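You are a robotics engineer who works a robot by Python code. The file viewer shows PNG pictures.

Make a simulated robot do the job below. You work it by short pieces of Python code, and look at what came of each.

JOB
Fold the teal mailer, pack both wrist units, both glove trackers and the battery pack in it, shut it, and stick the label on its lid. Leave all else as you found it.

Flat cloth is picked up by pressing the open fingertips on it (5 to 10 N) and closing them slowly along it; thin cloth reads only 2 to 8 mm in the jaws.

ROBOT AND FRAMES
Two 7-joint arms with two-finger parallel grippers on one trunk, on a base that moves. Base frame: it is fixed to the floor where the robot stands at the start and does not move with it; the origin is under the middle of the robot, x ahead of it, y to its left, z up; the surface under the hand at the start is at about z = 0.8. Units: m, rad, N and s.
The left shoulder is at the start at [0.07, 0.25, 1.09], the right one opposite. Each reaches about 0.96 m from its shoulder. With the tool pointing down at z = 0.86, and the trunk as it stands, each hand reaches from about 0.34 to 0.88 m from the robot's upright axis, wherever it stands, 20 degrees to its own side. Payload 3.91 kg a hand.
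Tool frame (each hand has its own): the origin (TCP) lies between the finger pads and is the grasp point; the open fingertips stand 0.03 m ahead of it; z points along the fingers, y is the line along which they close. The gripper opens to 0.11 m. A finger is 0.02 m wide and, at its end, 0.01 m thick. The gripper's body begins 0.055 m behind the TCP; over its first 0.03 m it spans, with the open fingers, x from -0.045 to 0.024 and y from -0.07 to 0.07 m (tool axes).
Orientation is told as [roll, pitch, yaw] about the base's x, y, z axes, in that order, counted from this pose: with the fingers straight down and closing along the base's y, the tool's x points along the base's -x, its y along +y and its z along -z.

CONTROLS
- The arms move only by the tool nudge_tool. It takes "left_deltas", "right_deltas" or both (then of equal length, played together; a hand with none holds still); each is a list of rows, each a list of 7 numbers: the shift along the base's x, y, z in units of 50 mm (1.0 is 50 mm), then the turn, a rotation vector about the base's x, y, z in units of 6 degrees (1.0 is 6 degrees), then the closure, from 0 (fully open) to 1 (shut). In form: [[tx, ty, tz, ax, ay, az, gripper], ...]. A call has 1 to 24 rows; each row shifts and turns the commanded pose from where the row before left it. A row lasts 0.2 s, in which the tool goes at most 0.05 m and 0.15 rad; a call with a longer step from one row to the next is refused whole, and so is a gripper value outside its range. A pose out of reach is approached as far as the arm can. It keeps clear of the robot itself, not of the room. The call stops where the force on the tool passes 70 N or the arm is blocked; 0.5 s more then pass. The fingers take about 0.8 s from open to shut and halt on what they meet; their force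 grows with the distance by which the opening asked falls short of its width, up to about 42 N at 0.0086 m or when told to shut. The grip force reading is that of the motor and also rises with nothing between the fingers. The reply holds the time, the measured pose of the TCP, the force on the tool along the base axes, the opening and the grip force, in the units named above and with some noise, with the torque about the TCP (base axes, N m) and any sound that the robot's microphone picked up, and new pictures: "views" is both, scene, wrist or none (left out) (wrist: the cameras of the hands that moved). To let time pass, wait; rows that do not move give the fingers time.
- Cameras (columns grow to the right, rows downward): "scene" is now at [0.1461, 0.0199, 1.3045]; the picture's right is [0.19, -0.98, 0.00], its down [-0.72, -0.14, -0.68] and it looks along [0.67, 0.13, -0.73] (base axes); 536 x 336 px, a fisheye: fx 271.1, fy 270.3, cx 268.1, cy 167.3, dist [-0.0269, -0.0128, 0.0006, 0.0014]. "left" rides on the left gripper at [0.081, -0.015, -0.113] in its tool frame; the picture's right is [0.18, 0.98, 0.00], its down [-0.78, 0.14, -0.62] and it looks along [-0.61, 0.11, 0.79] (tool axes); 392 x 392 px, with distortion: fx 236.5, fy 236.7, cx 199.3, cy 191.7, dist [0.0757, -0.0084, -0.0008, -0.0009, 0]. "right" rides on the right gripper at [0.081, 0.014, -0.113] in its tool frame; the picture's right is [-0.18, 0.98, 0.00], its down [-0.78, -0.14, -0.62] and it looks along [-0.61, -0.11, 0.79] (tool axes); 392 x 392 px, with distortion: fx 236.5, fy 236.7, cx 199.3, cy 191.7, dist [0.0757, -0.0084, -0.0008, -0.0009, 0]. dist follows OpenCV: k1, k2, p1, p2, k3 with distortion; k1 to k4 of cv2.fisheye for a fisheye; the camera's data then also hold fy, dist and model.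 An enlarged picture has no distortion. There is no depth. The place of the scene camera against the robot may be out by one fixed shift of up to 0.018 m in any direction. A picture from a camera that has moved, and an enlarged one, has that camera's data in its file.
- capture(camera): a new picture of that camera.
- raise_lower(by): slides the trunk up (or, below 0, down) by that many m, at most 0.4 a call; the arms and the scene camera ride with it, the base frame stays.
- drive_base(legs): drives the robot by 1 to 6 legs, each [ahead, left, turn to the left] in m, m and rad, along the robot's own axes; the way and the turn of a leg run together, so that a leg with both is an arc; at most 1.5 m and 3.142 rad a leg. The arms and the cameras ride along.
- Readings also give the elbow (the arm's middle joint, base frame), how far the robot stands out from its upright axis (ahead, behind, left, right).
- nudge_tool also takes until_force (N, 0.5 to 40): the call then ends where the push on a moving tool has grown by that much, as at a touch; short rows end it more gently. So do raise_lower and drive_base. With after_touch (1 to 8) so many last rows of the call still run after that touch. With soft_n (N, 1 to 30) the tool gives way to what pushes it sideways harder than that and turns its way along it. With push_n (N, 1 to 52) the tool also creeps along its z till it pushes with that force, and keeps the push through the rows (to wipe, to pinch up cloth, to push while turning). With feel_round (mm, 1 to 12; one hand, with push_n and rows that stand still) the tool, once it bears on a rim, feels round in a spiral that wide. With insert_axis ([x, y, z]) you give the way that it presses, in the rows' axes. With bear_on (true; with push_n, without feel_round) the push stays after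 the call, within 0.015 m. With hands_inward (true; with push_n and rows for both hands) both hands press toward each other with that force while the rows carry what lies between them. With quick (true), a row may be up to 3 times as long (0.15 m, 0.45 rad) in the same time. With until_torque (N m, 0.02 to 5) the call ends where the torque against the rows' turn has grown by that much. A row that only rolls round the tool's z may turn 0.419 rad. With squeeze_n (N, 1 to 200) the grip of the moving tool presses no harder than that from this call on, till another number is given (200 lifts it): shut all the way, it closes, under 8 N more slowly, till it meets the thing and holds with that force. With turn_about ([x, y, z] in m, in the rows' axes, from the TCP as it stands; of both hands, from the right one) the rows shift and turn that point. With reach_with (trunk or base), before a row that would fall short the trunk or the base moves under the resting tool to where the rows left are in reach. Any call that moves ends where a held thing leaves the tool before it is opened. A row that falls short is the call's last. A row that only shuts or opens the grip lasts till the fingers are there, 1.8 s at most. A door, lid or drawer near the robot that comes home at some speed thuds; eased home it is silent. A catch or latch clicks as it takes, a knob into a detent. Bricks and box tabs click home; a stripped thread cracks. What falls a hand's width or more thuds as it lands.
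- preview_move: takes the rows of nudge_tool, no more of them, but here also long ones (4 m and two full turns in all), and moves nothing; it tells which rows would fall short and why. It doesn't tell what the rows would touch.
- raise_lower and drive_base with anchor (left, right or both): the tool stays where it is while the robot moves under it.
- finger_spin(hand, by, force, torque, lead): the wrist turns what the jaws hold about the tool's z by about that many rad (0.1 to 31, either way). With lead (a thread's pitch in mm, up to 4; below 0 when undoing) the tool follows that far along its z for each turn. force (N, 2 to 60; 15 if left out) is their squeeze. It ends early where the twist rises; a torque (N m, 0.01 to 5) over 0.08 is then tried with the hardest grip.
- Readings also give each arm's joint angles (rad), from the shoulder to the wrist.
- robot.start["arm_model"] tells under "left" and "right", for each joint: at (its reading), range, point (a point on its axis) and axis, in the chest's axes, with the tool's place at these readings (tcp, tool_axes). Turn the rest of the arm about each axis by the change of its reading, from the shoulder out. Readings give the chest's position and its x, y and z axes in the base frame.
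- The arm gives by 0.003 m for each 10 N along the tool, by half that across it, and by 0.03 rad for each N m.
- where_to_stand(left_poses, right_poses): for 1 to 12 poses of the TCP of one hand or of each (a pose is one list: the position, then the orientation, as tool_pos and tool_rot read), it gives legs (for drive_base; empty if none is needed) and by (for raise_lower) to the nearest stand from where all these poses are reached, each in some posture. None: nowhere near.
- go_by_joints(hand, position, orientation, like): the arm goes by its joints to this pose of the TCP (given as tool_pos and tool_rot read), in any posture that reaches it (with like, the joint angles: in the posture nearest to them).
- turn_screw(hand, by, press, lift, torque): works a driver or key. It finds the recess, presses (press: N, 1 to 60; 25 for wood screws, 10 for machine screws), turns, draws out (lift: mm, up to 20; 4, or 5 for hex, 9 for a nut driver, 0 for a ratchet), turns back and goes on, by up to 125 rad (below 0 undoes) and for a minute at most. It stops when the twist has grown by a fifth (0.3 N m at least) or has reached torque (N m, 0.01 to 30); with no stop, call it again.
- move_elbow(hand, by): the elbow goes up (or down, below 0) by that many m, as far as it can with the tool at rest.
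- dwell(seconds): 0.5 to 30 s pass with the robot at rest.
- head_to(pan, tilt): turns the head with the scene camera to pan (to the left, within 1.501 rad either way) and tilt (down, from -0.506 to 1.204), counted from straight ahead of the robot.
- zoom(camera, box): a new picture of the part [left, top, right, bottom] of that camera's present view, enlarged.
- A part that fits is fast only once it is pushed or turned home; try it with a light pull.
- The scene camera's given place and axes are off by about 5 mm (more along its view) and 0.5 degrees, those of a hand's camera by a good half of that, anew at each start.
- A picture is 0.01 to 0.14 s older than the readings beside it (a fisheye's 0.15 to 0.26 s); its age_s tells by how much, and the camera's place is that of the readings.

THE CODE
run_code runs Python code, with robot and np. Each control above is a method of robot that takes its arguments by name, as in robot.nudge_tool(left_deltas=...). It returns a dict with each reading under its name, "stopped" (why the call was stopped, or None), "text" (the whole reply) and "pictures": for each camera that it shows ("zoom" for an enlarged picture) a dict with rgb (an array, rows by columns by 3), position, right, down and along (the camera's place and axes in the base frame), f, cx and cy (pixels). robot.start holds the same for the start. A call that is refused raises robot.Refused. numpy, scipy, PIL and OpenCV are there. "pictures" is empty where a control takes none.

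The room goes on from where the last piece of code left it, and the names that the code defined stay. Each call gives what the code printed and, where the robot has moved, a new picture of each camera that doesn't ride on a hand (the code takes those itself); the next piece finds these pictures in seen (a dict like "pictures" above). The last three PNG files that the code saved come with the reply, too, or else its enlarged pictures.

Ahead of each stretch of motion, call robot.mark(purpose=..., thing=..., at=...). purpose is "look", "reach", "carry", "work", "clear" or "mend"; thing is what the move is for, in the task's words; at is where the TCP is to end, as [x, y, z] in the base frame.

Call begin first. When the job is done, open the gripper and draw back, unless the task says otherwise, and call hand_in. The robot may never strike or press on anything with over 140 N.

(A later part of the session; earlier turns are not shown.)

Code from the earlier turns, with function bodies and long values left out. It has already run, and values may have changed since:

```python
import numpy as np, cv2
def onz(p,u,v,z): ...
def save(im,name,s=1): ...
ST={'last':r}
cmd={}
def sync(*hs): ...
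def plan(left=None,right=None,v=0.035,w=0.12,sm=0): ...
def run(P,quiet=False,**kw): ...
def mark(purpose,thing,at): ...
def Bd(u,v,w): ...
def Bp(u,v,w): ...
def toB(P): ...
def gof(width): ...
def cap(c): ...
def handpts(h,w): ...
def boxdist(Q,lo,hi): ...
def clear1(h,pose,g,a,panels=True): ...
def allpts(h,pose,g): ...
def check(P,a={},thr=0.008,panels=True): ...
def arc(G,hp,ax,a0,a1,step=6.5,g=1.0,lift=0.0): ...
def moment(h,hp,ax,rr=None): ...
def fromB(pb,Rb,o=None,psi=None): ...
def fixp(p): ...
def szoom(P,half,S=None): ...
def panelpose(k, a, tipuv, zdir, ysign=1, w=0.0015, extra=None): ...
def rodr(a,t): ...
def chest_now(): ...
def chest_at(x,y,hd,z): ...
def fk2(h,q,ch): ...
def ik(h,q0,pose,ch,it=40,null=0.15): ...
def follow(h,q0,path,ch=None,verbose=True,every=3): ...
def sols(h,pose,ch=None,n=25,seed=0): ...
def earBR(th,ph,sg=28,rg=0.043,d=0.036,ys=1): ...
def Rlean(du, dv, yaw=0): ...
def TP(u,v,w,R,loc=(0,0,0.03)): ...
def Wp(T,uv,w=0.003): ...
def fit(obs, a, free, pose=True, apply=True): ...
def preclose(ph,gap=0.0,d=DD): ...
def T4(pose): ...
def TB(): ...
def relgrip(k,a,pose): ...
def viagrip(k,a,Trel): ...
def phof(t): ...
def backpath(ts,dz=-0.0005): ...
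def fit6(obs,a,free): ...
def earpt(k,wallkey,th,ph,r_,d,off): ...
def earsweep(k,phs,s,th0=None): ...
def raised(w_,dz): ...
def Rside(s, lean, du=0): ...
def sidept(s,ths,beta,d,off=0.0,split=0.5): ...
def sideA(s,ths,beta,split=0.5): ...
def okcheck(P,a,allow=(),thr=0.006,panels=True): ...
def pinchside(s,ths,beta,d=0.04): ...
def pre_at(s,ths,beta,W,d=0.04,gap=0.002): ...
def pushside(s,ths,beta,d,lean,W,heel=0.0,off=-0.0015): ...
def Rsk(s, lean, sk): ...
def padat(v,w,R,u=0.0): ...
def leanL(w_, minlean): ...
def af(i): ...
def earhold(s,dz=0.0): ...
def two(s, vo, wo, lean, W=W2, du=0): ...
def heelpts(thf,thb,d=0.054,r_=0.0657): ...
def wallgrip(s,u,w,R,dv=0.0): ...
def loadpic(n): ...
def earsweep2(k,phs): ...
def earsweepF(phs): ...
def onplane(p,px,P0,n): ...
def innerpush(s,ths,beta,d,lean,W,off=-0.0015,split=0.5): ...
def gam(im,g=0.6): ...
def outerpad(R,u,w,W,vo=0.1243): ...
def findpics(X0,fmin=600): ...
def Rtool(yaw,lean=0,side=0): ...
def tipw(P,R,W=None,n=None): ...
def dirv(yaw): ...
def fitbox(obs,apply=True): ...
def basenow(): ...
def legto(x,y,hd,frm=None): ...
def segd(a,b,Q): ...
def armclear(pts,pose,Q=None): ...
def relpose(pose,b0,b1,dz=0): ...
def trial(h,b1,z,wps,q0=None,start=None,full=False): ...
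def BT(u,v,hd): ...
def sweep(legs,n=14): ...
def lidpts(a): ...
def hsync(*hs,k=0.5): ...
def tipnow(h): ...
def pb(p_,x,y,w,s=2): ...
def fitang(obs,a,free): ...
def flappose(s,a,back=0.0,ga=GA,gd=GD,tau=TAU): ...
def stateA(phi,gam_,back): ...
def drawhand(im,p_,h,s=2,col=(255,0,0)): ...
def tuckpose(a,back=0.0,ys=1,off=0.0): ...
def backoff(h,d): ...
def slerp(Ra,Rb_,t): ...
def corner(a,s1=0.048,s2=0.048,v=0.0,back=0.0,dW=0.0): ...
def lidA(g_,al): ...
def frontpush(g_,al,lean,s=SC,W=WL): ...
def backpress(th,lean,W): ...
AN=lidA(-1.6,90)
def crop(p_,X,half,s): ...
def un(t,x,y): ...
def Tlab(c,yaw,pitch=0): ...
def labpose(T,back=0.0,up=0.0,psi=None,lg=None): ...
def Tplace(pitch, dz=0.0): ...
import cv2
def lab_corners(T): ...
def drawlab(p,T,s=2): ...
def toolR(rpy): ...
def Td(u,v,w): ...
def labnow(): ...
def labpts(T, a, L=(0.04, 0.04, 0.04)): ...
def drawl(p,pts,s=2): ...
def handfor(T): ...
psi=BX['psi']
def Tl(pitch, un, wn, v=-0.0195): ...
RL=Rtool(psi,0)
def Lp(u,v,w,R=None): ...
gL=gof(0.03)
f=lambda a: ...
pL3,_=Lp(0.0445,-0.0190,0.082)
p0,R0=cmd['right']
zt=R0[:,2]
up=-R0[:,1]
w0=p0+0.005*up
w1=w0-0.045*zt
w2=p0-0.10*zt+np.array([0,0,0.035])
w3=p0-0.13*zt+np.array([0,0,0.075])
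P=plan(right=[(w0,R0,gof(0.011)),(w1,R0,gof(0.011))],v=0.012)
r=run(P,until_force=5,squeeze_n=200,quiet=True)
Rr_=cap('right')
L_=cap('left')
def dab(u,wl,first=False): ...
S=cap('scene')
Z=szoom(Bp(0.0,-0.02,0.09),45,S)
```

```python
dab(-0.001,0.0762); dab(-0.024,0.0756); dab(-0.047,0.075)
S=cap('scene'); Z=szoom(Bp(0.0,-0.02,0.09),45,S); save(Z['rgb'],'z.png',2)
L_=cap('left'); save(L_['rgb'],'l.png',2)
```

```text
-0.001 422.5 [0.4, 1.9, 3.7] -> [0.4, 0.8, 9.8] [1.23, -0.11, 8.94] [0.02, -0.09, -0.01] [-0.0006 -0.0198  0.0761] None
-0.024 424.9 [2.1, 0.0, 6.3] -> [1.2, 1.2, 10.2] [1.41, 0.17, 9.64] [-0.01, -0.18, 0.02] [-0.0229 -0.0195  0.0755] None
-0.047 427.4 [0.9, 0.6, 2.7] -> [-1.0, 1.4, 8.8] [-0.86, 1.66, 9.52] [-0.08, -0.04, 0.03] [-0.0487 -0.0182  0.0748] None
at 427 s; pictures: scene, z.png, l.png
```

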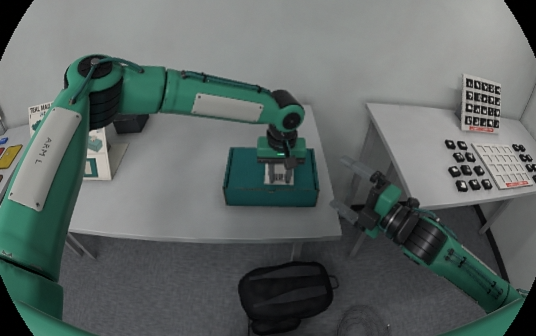

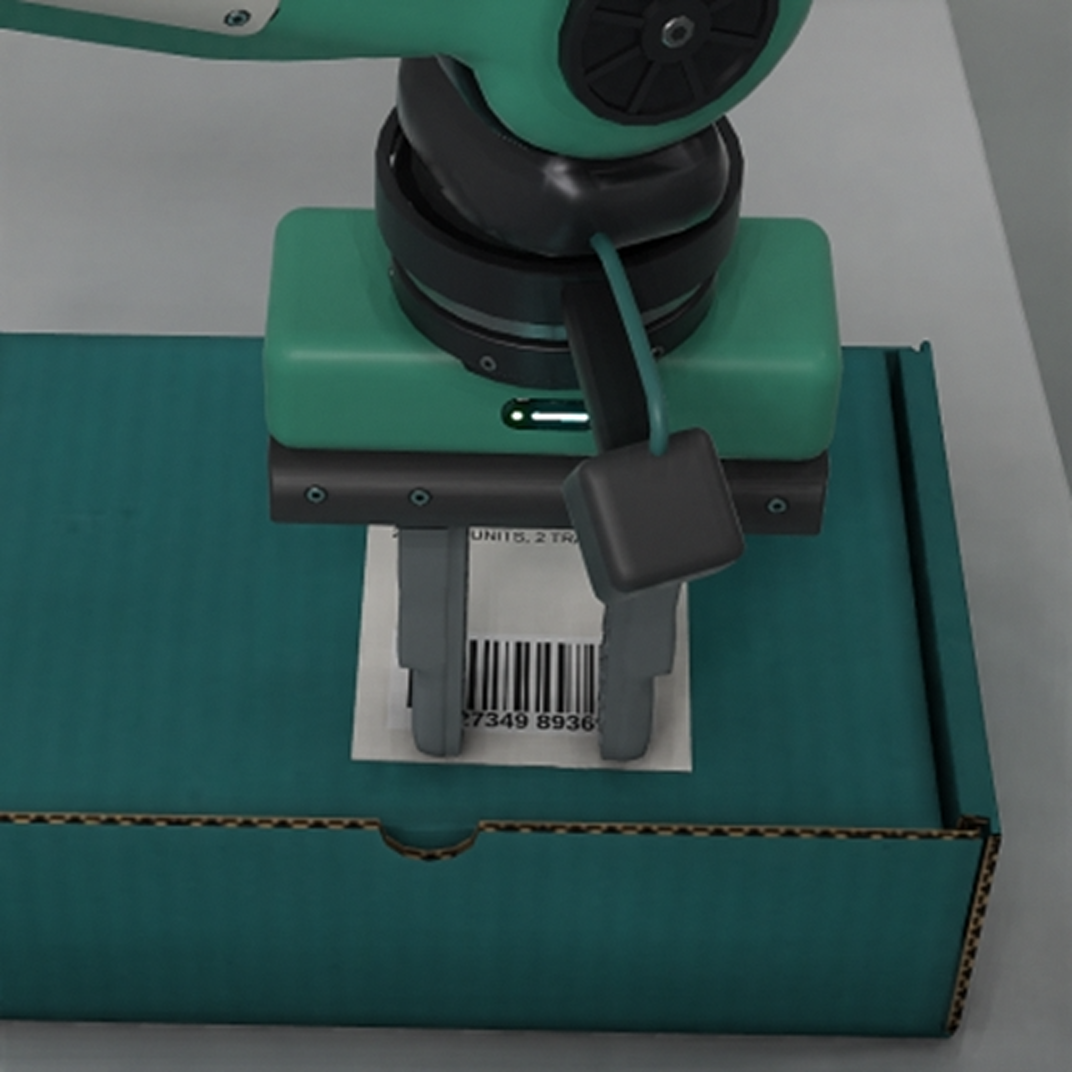

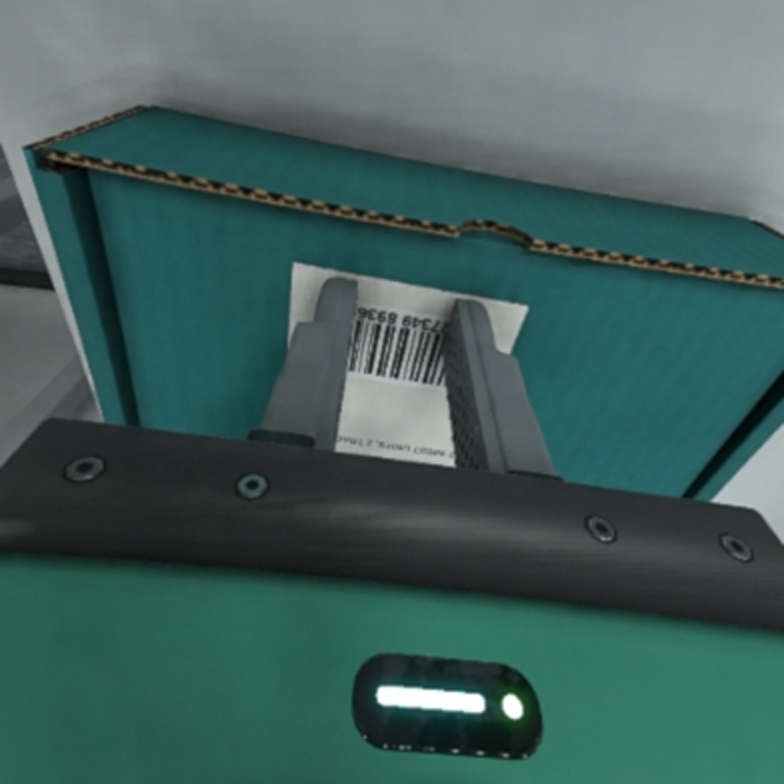

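```python
Zb=szoom(Bp(-0.065,-0.02,0.075),20,S); Lb=fixp(robot.zoom(camera='left',box=[130,90,290,200])['pictures']['zoom'])
d=Bd(-0.0011,0,0)/0.05
mark('work','label',cmd['left'][0]+Bd(-0.004,0,0))
rows=[[0,0,0,0,0,0,gL]]*2+[[d[0],d[1],0,0,0,0,gL]]*4
r=robot.nudge_tool(left_deltas=rows,push_n=2.5); ST['last']=r; sync('left')
print(r['stopped'],r['left_ft_force'],r.get('left_mean force'),np.round(toB(tipnow('left')),4))
S2=cap('scene'); Za=szoom(Bp(-0.065,-0.02,0.075),20,S2)
save(np.hstack([Zb['rgb'],Za['rgb']]),'z.png',2)
La=fixp(robot.zoom(camera='left',box=[130,90,290,200])['pictures']['zoom'])
save(np.hstack([Lb['rgb'],La['rgb']]),'l.png',2)
```

```text
None [1.7, -0.7, 3.2] None [-0.053  -0.0181  0.0758]
at 429 s; pictures: scene, l.png
```

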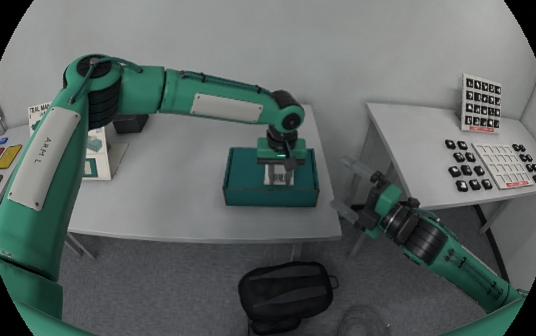

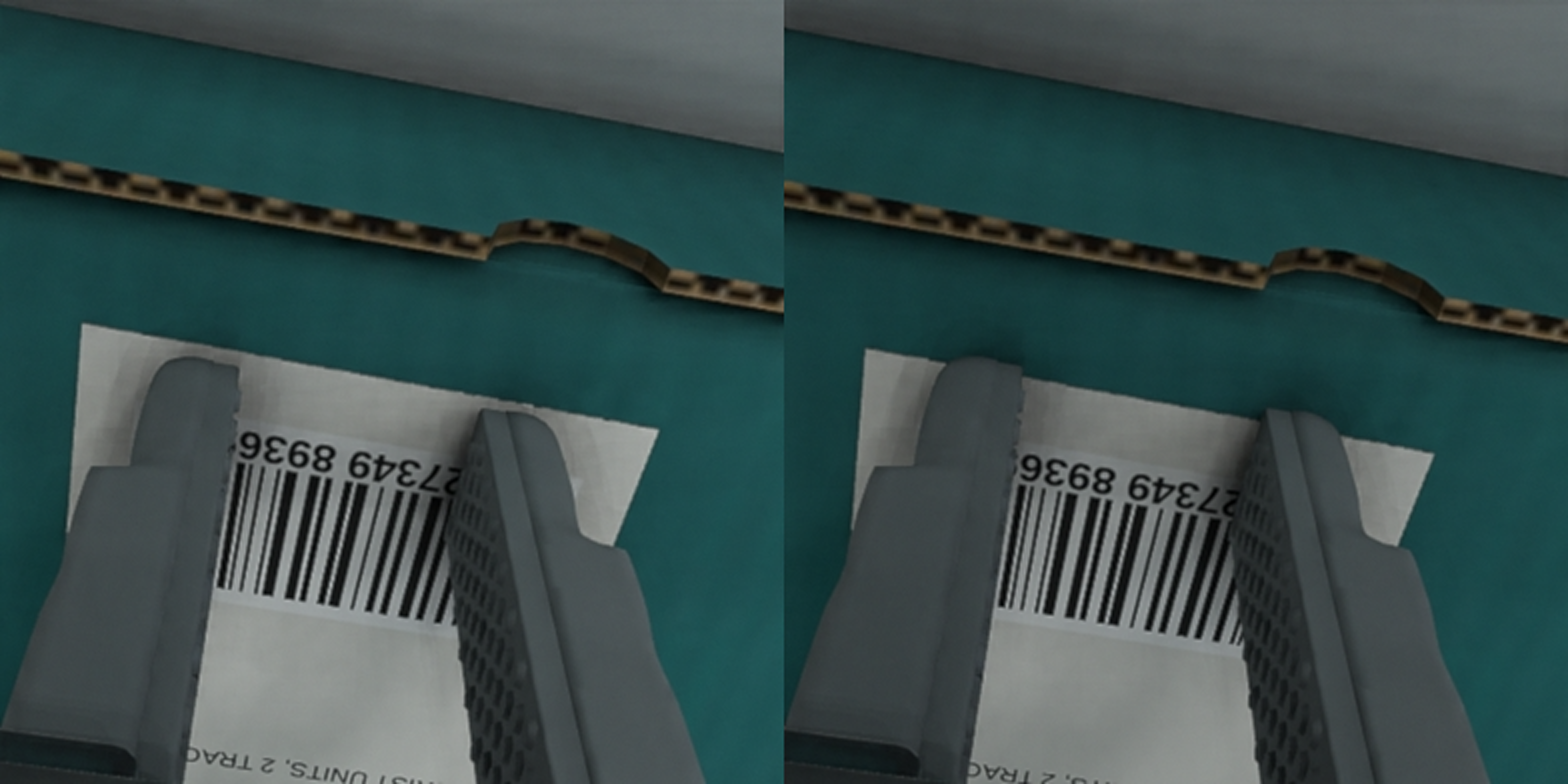

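```python
p0,RLc=cmd['left']
a=p0+np.array([0,0,0.025]); b=p0+Bd(-0.03,0.05,0.09); c=p0+Bd(-0.09,0.2,0.14)
Rend=Rtool(psi-20,0)
P=plan(left=[(a,RLc,gL),(b,slerp(RLc,Rend,0.3),gof(0.06)),(c,Rend,0.0)],v=0.028,sm=1)
ok=okcheck(P,AN); print(len(P['left']),ok)
if ok:
    mark('clear','label',c)
    r=run(P)
    S=cap('scene'); Z=szoom(Bp(0.0,0,0.06),56,S); save(Z['rgb'],'z.png',2); save(S['rgb'],'s.png',2)
```

```text
12 True
left p [ 0.5742 -0.1525  1.0439] err mm [-3.4  0.9 -1.9] deg [-0.3 -0.1 -0.1] F [0.0, 0.4, 0.6] T [0.01, 0.04, 0.02] w 0.1098 gf 0.0 q [ 2.04  0.7  -2.03  1.98  1.84 -1.3   0.79]
t 431.8 stopped None ["left joints allow a turn about the tool's z of: [3.84, -2.443]"]
at 432 s; pictures: scene, z.png, s.png
```

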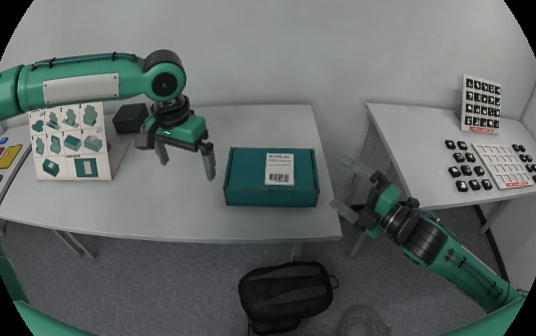

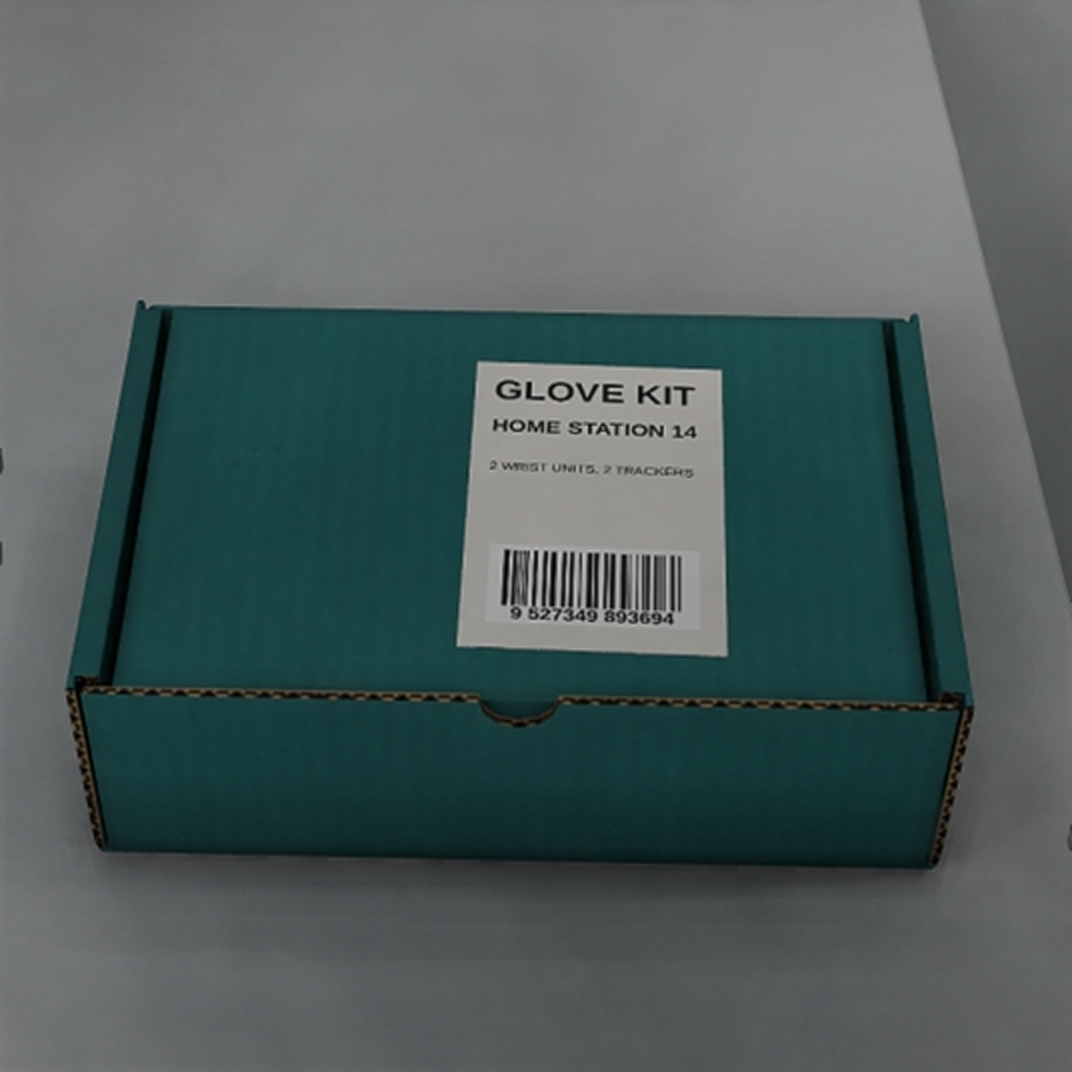

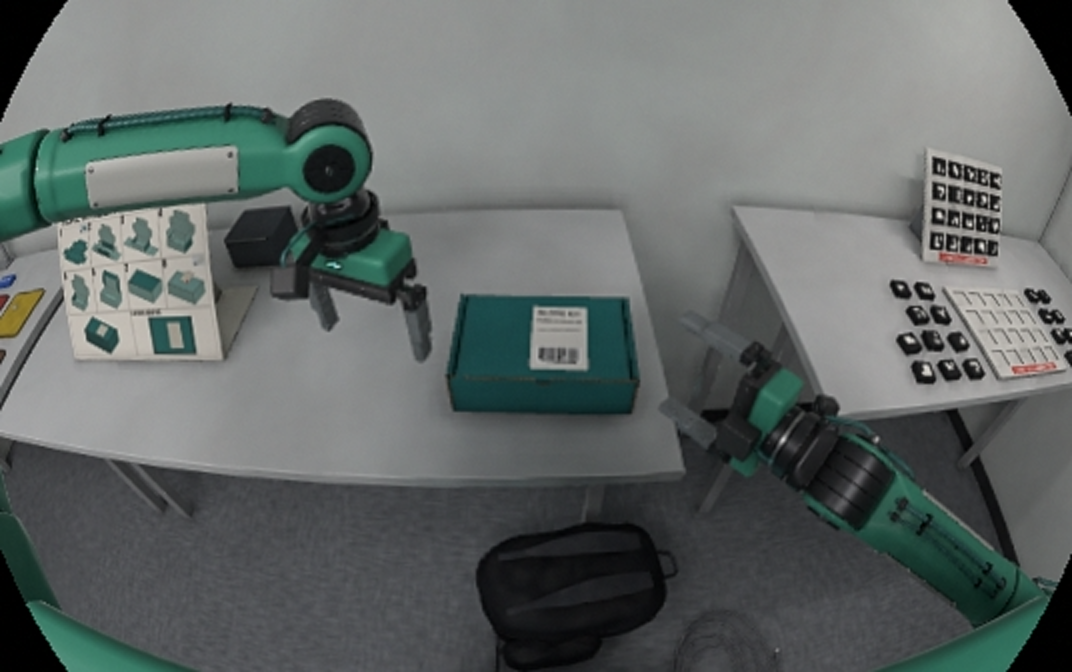

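```python
cs=[toB(onz(Z,*f(a),0.8+w)) for a,w in [((478,361),0.0775),((721,369),0.0775),((727,656),0.0748),((456,646),0.0748)]]
print(np.round(cs,4),np.round(np.mean(cs,0),4))
bx=[toB(onz(Z,*f(a),0.8+w)) for a,w in [((140,300),0.078),((917,314),0.078),((973,708),0.0757),((66,688),0.0757)]]
print(np.round(bx,4),np.round(np.mean(bx,0),4))
r=robot.dwell(seconds=2)
S=cap('scene'); Z2=szoom(Bp(0.0,0,0.06),56,S); save(Z2['rgb'],'z.png',1)
print(np.abs(cv2.GaussianBlur(Z2['rgb'],(5,5),0).astype(int)-cv2.GaussianBlur(Z['rgb'],(5,5),0)).mean(), r['left_gripper_width'],r['right_gripper_width'],r['left_ft_force'],r['right_ft_force'])
```

```text
[[ 0.056   0.0176  0.0775]
 [ 0.0543 -0.058   0.0775]
 [-0.0601 -0.0554  0.0748]
 [-0.0584  0.0205  0.0748]] [-0.0021 -0.0189  0.0762]
[[ 0.0811  0.1263  0.078 ]
 [ 0.0809 -0.1212  0.078 ]
 [-0.0778 -0.122   0.0757]
 [-0.0772  0.1275  0.0757]] [0.0018 0.0027 0.0768]
3.266336229301255 0.1098 0.1098 [0.2, -0.9, 0.5] [0.9, -0.3, -0.3]
at 434 s; pictures: scene, z.png
```

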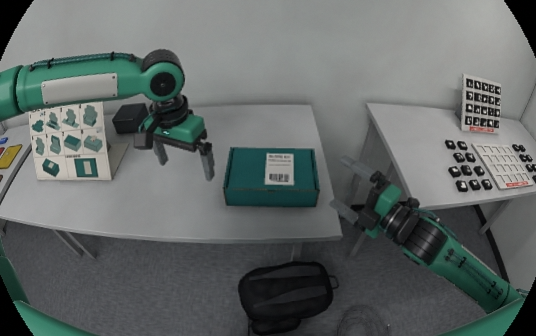

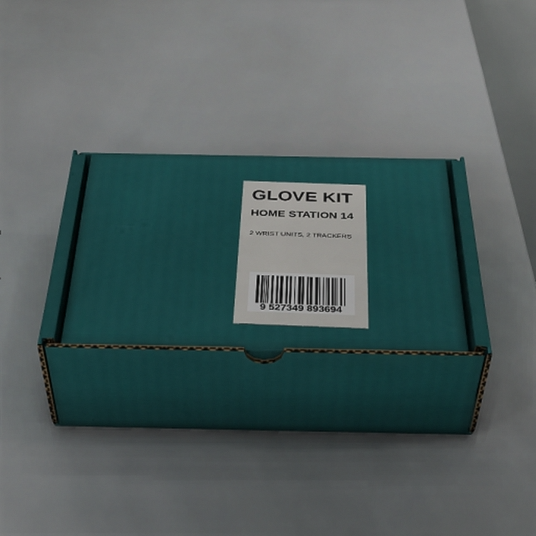

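Request:
hand_in()

```text
Handed in.
```

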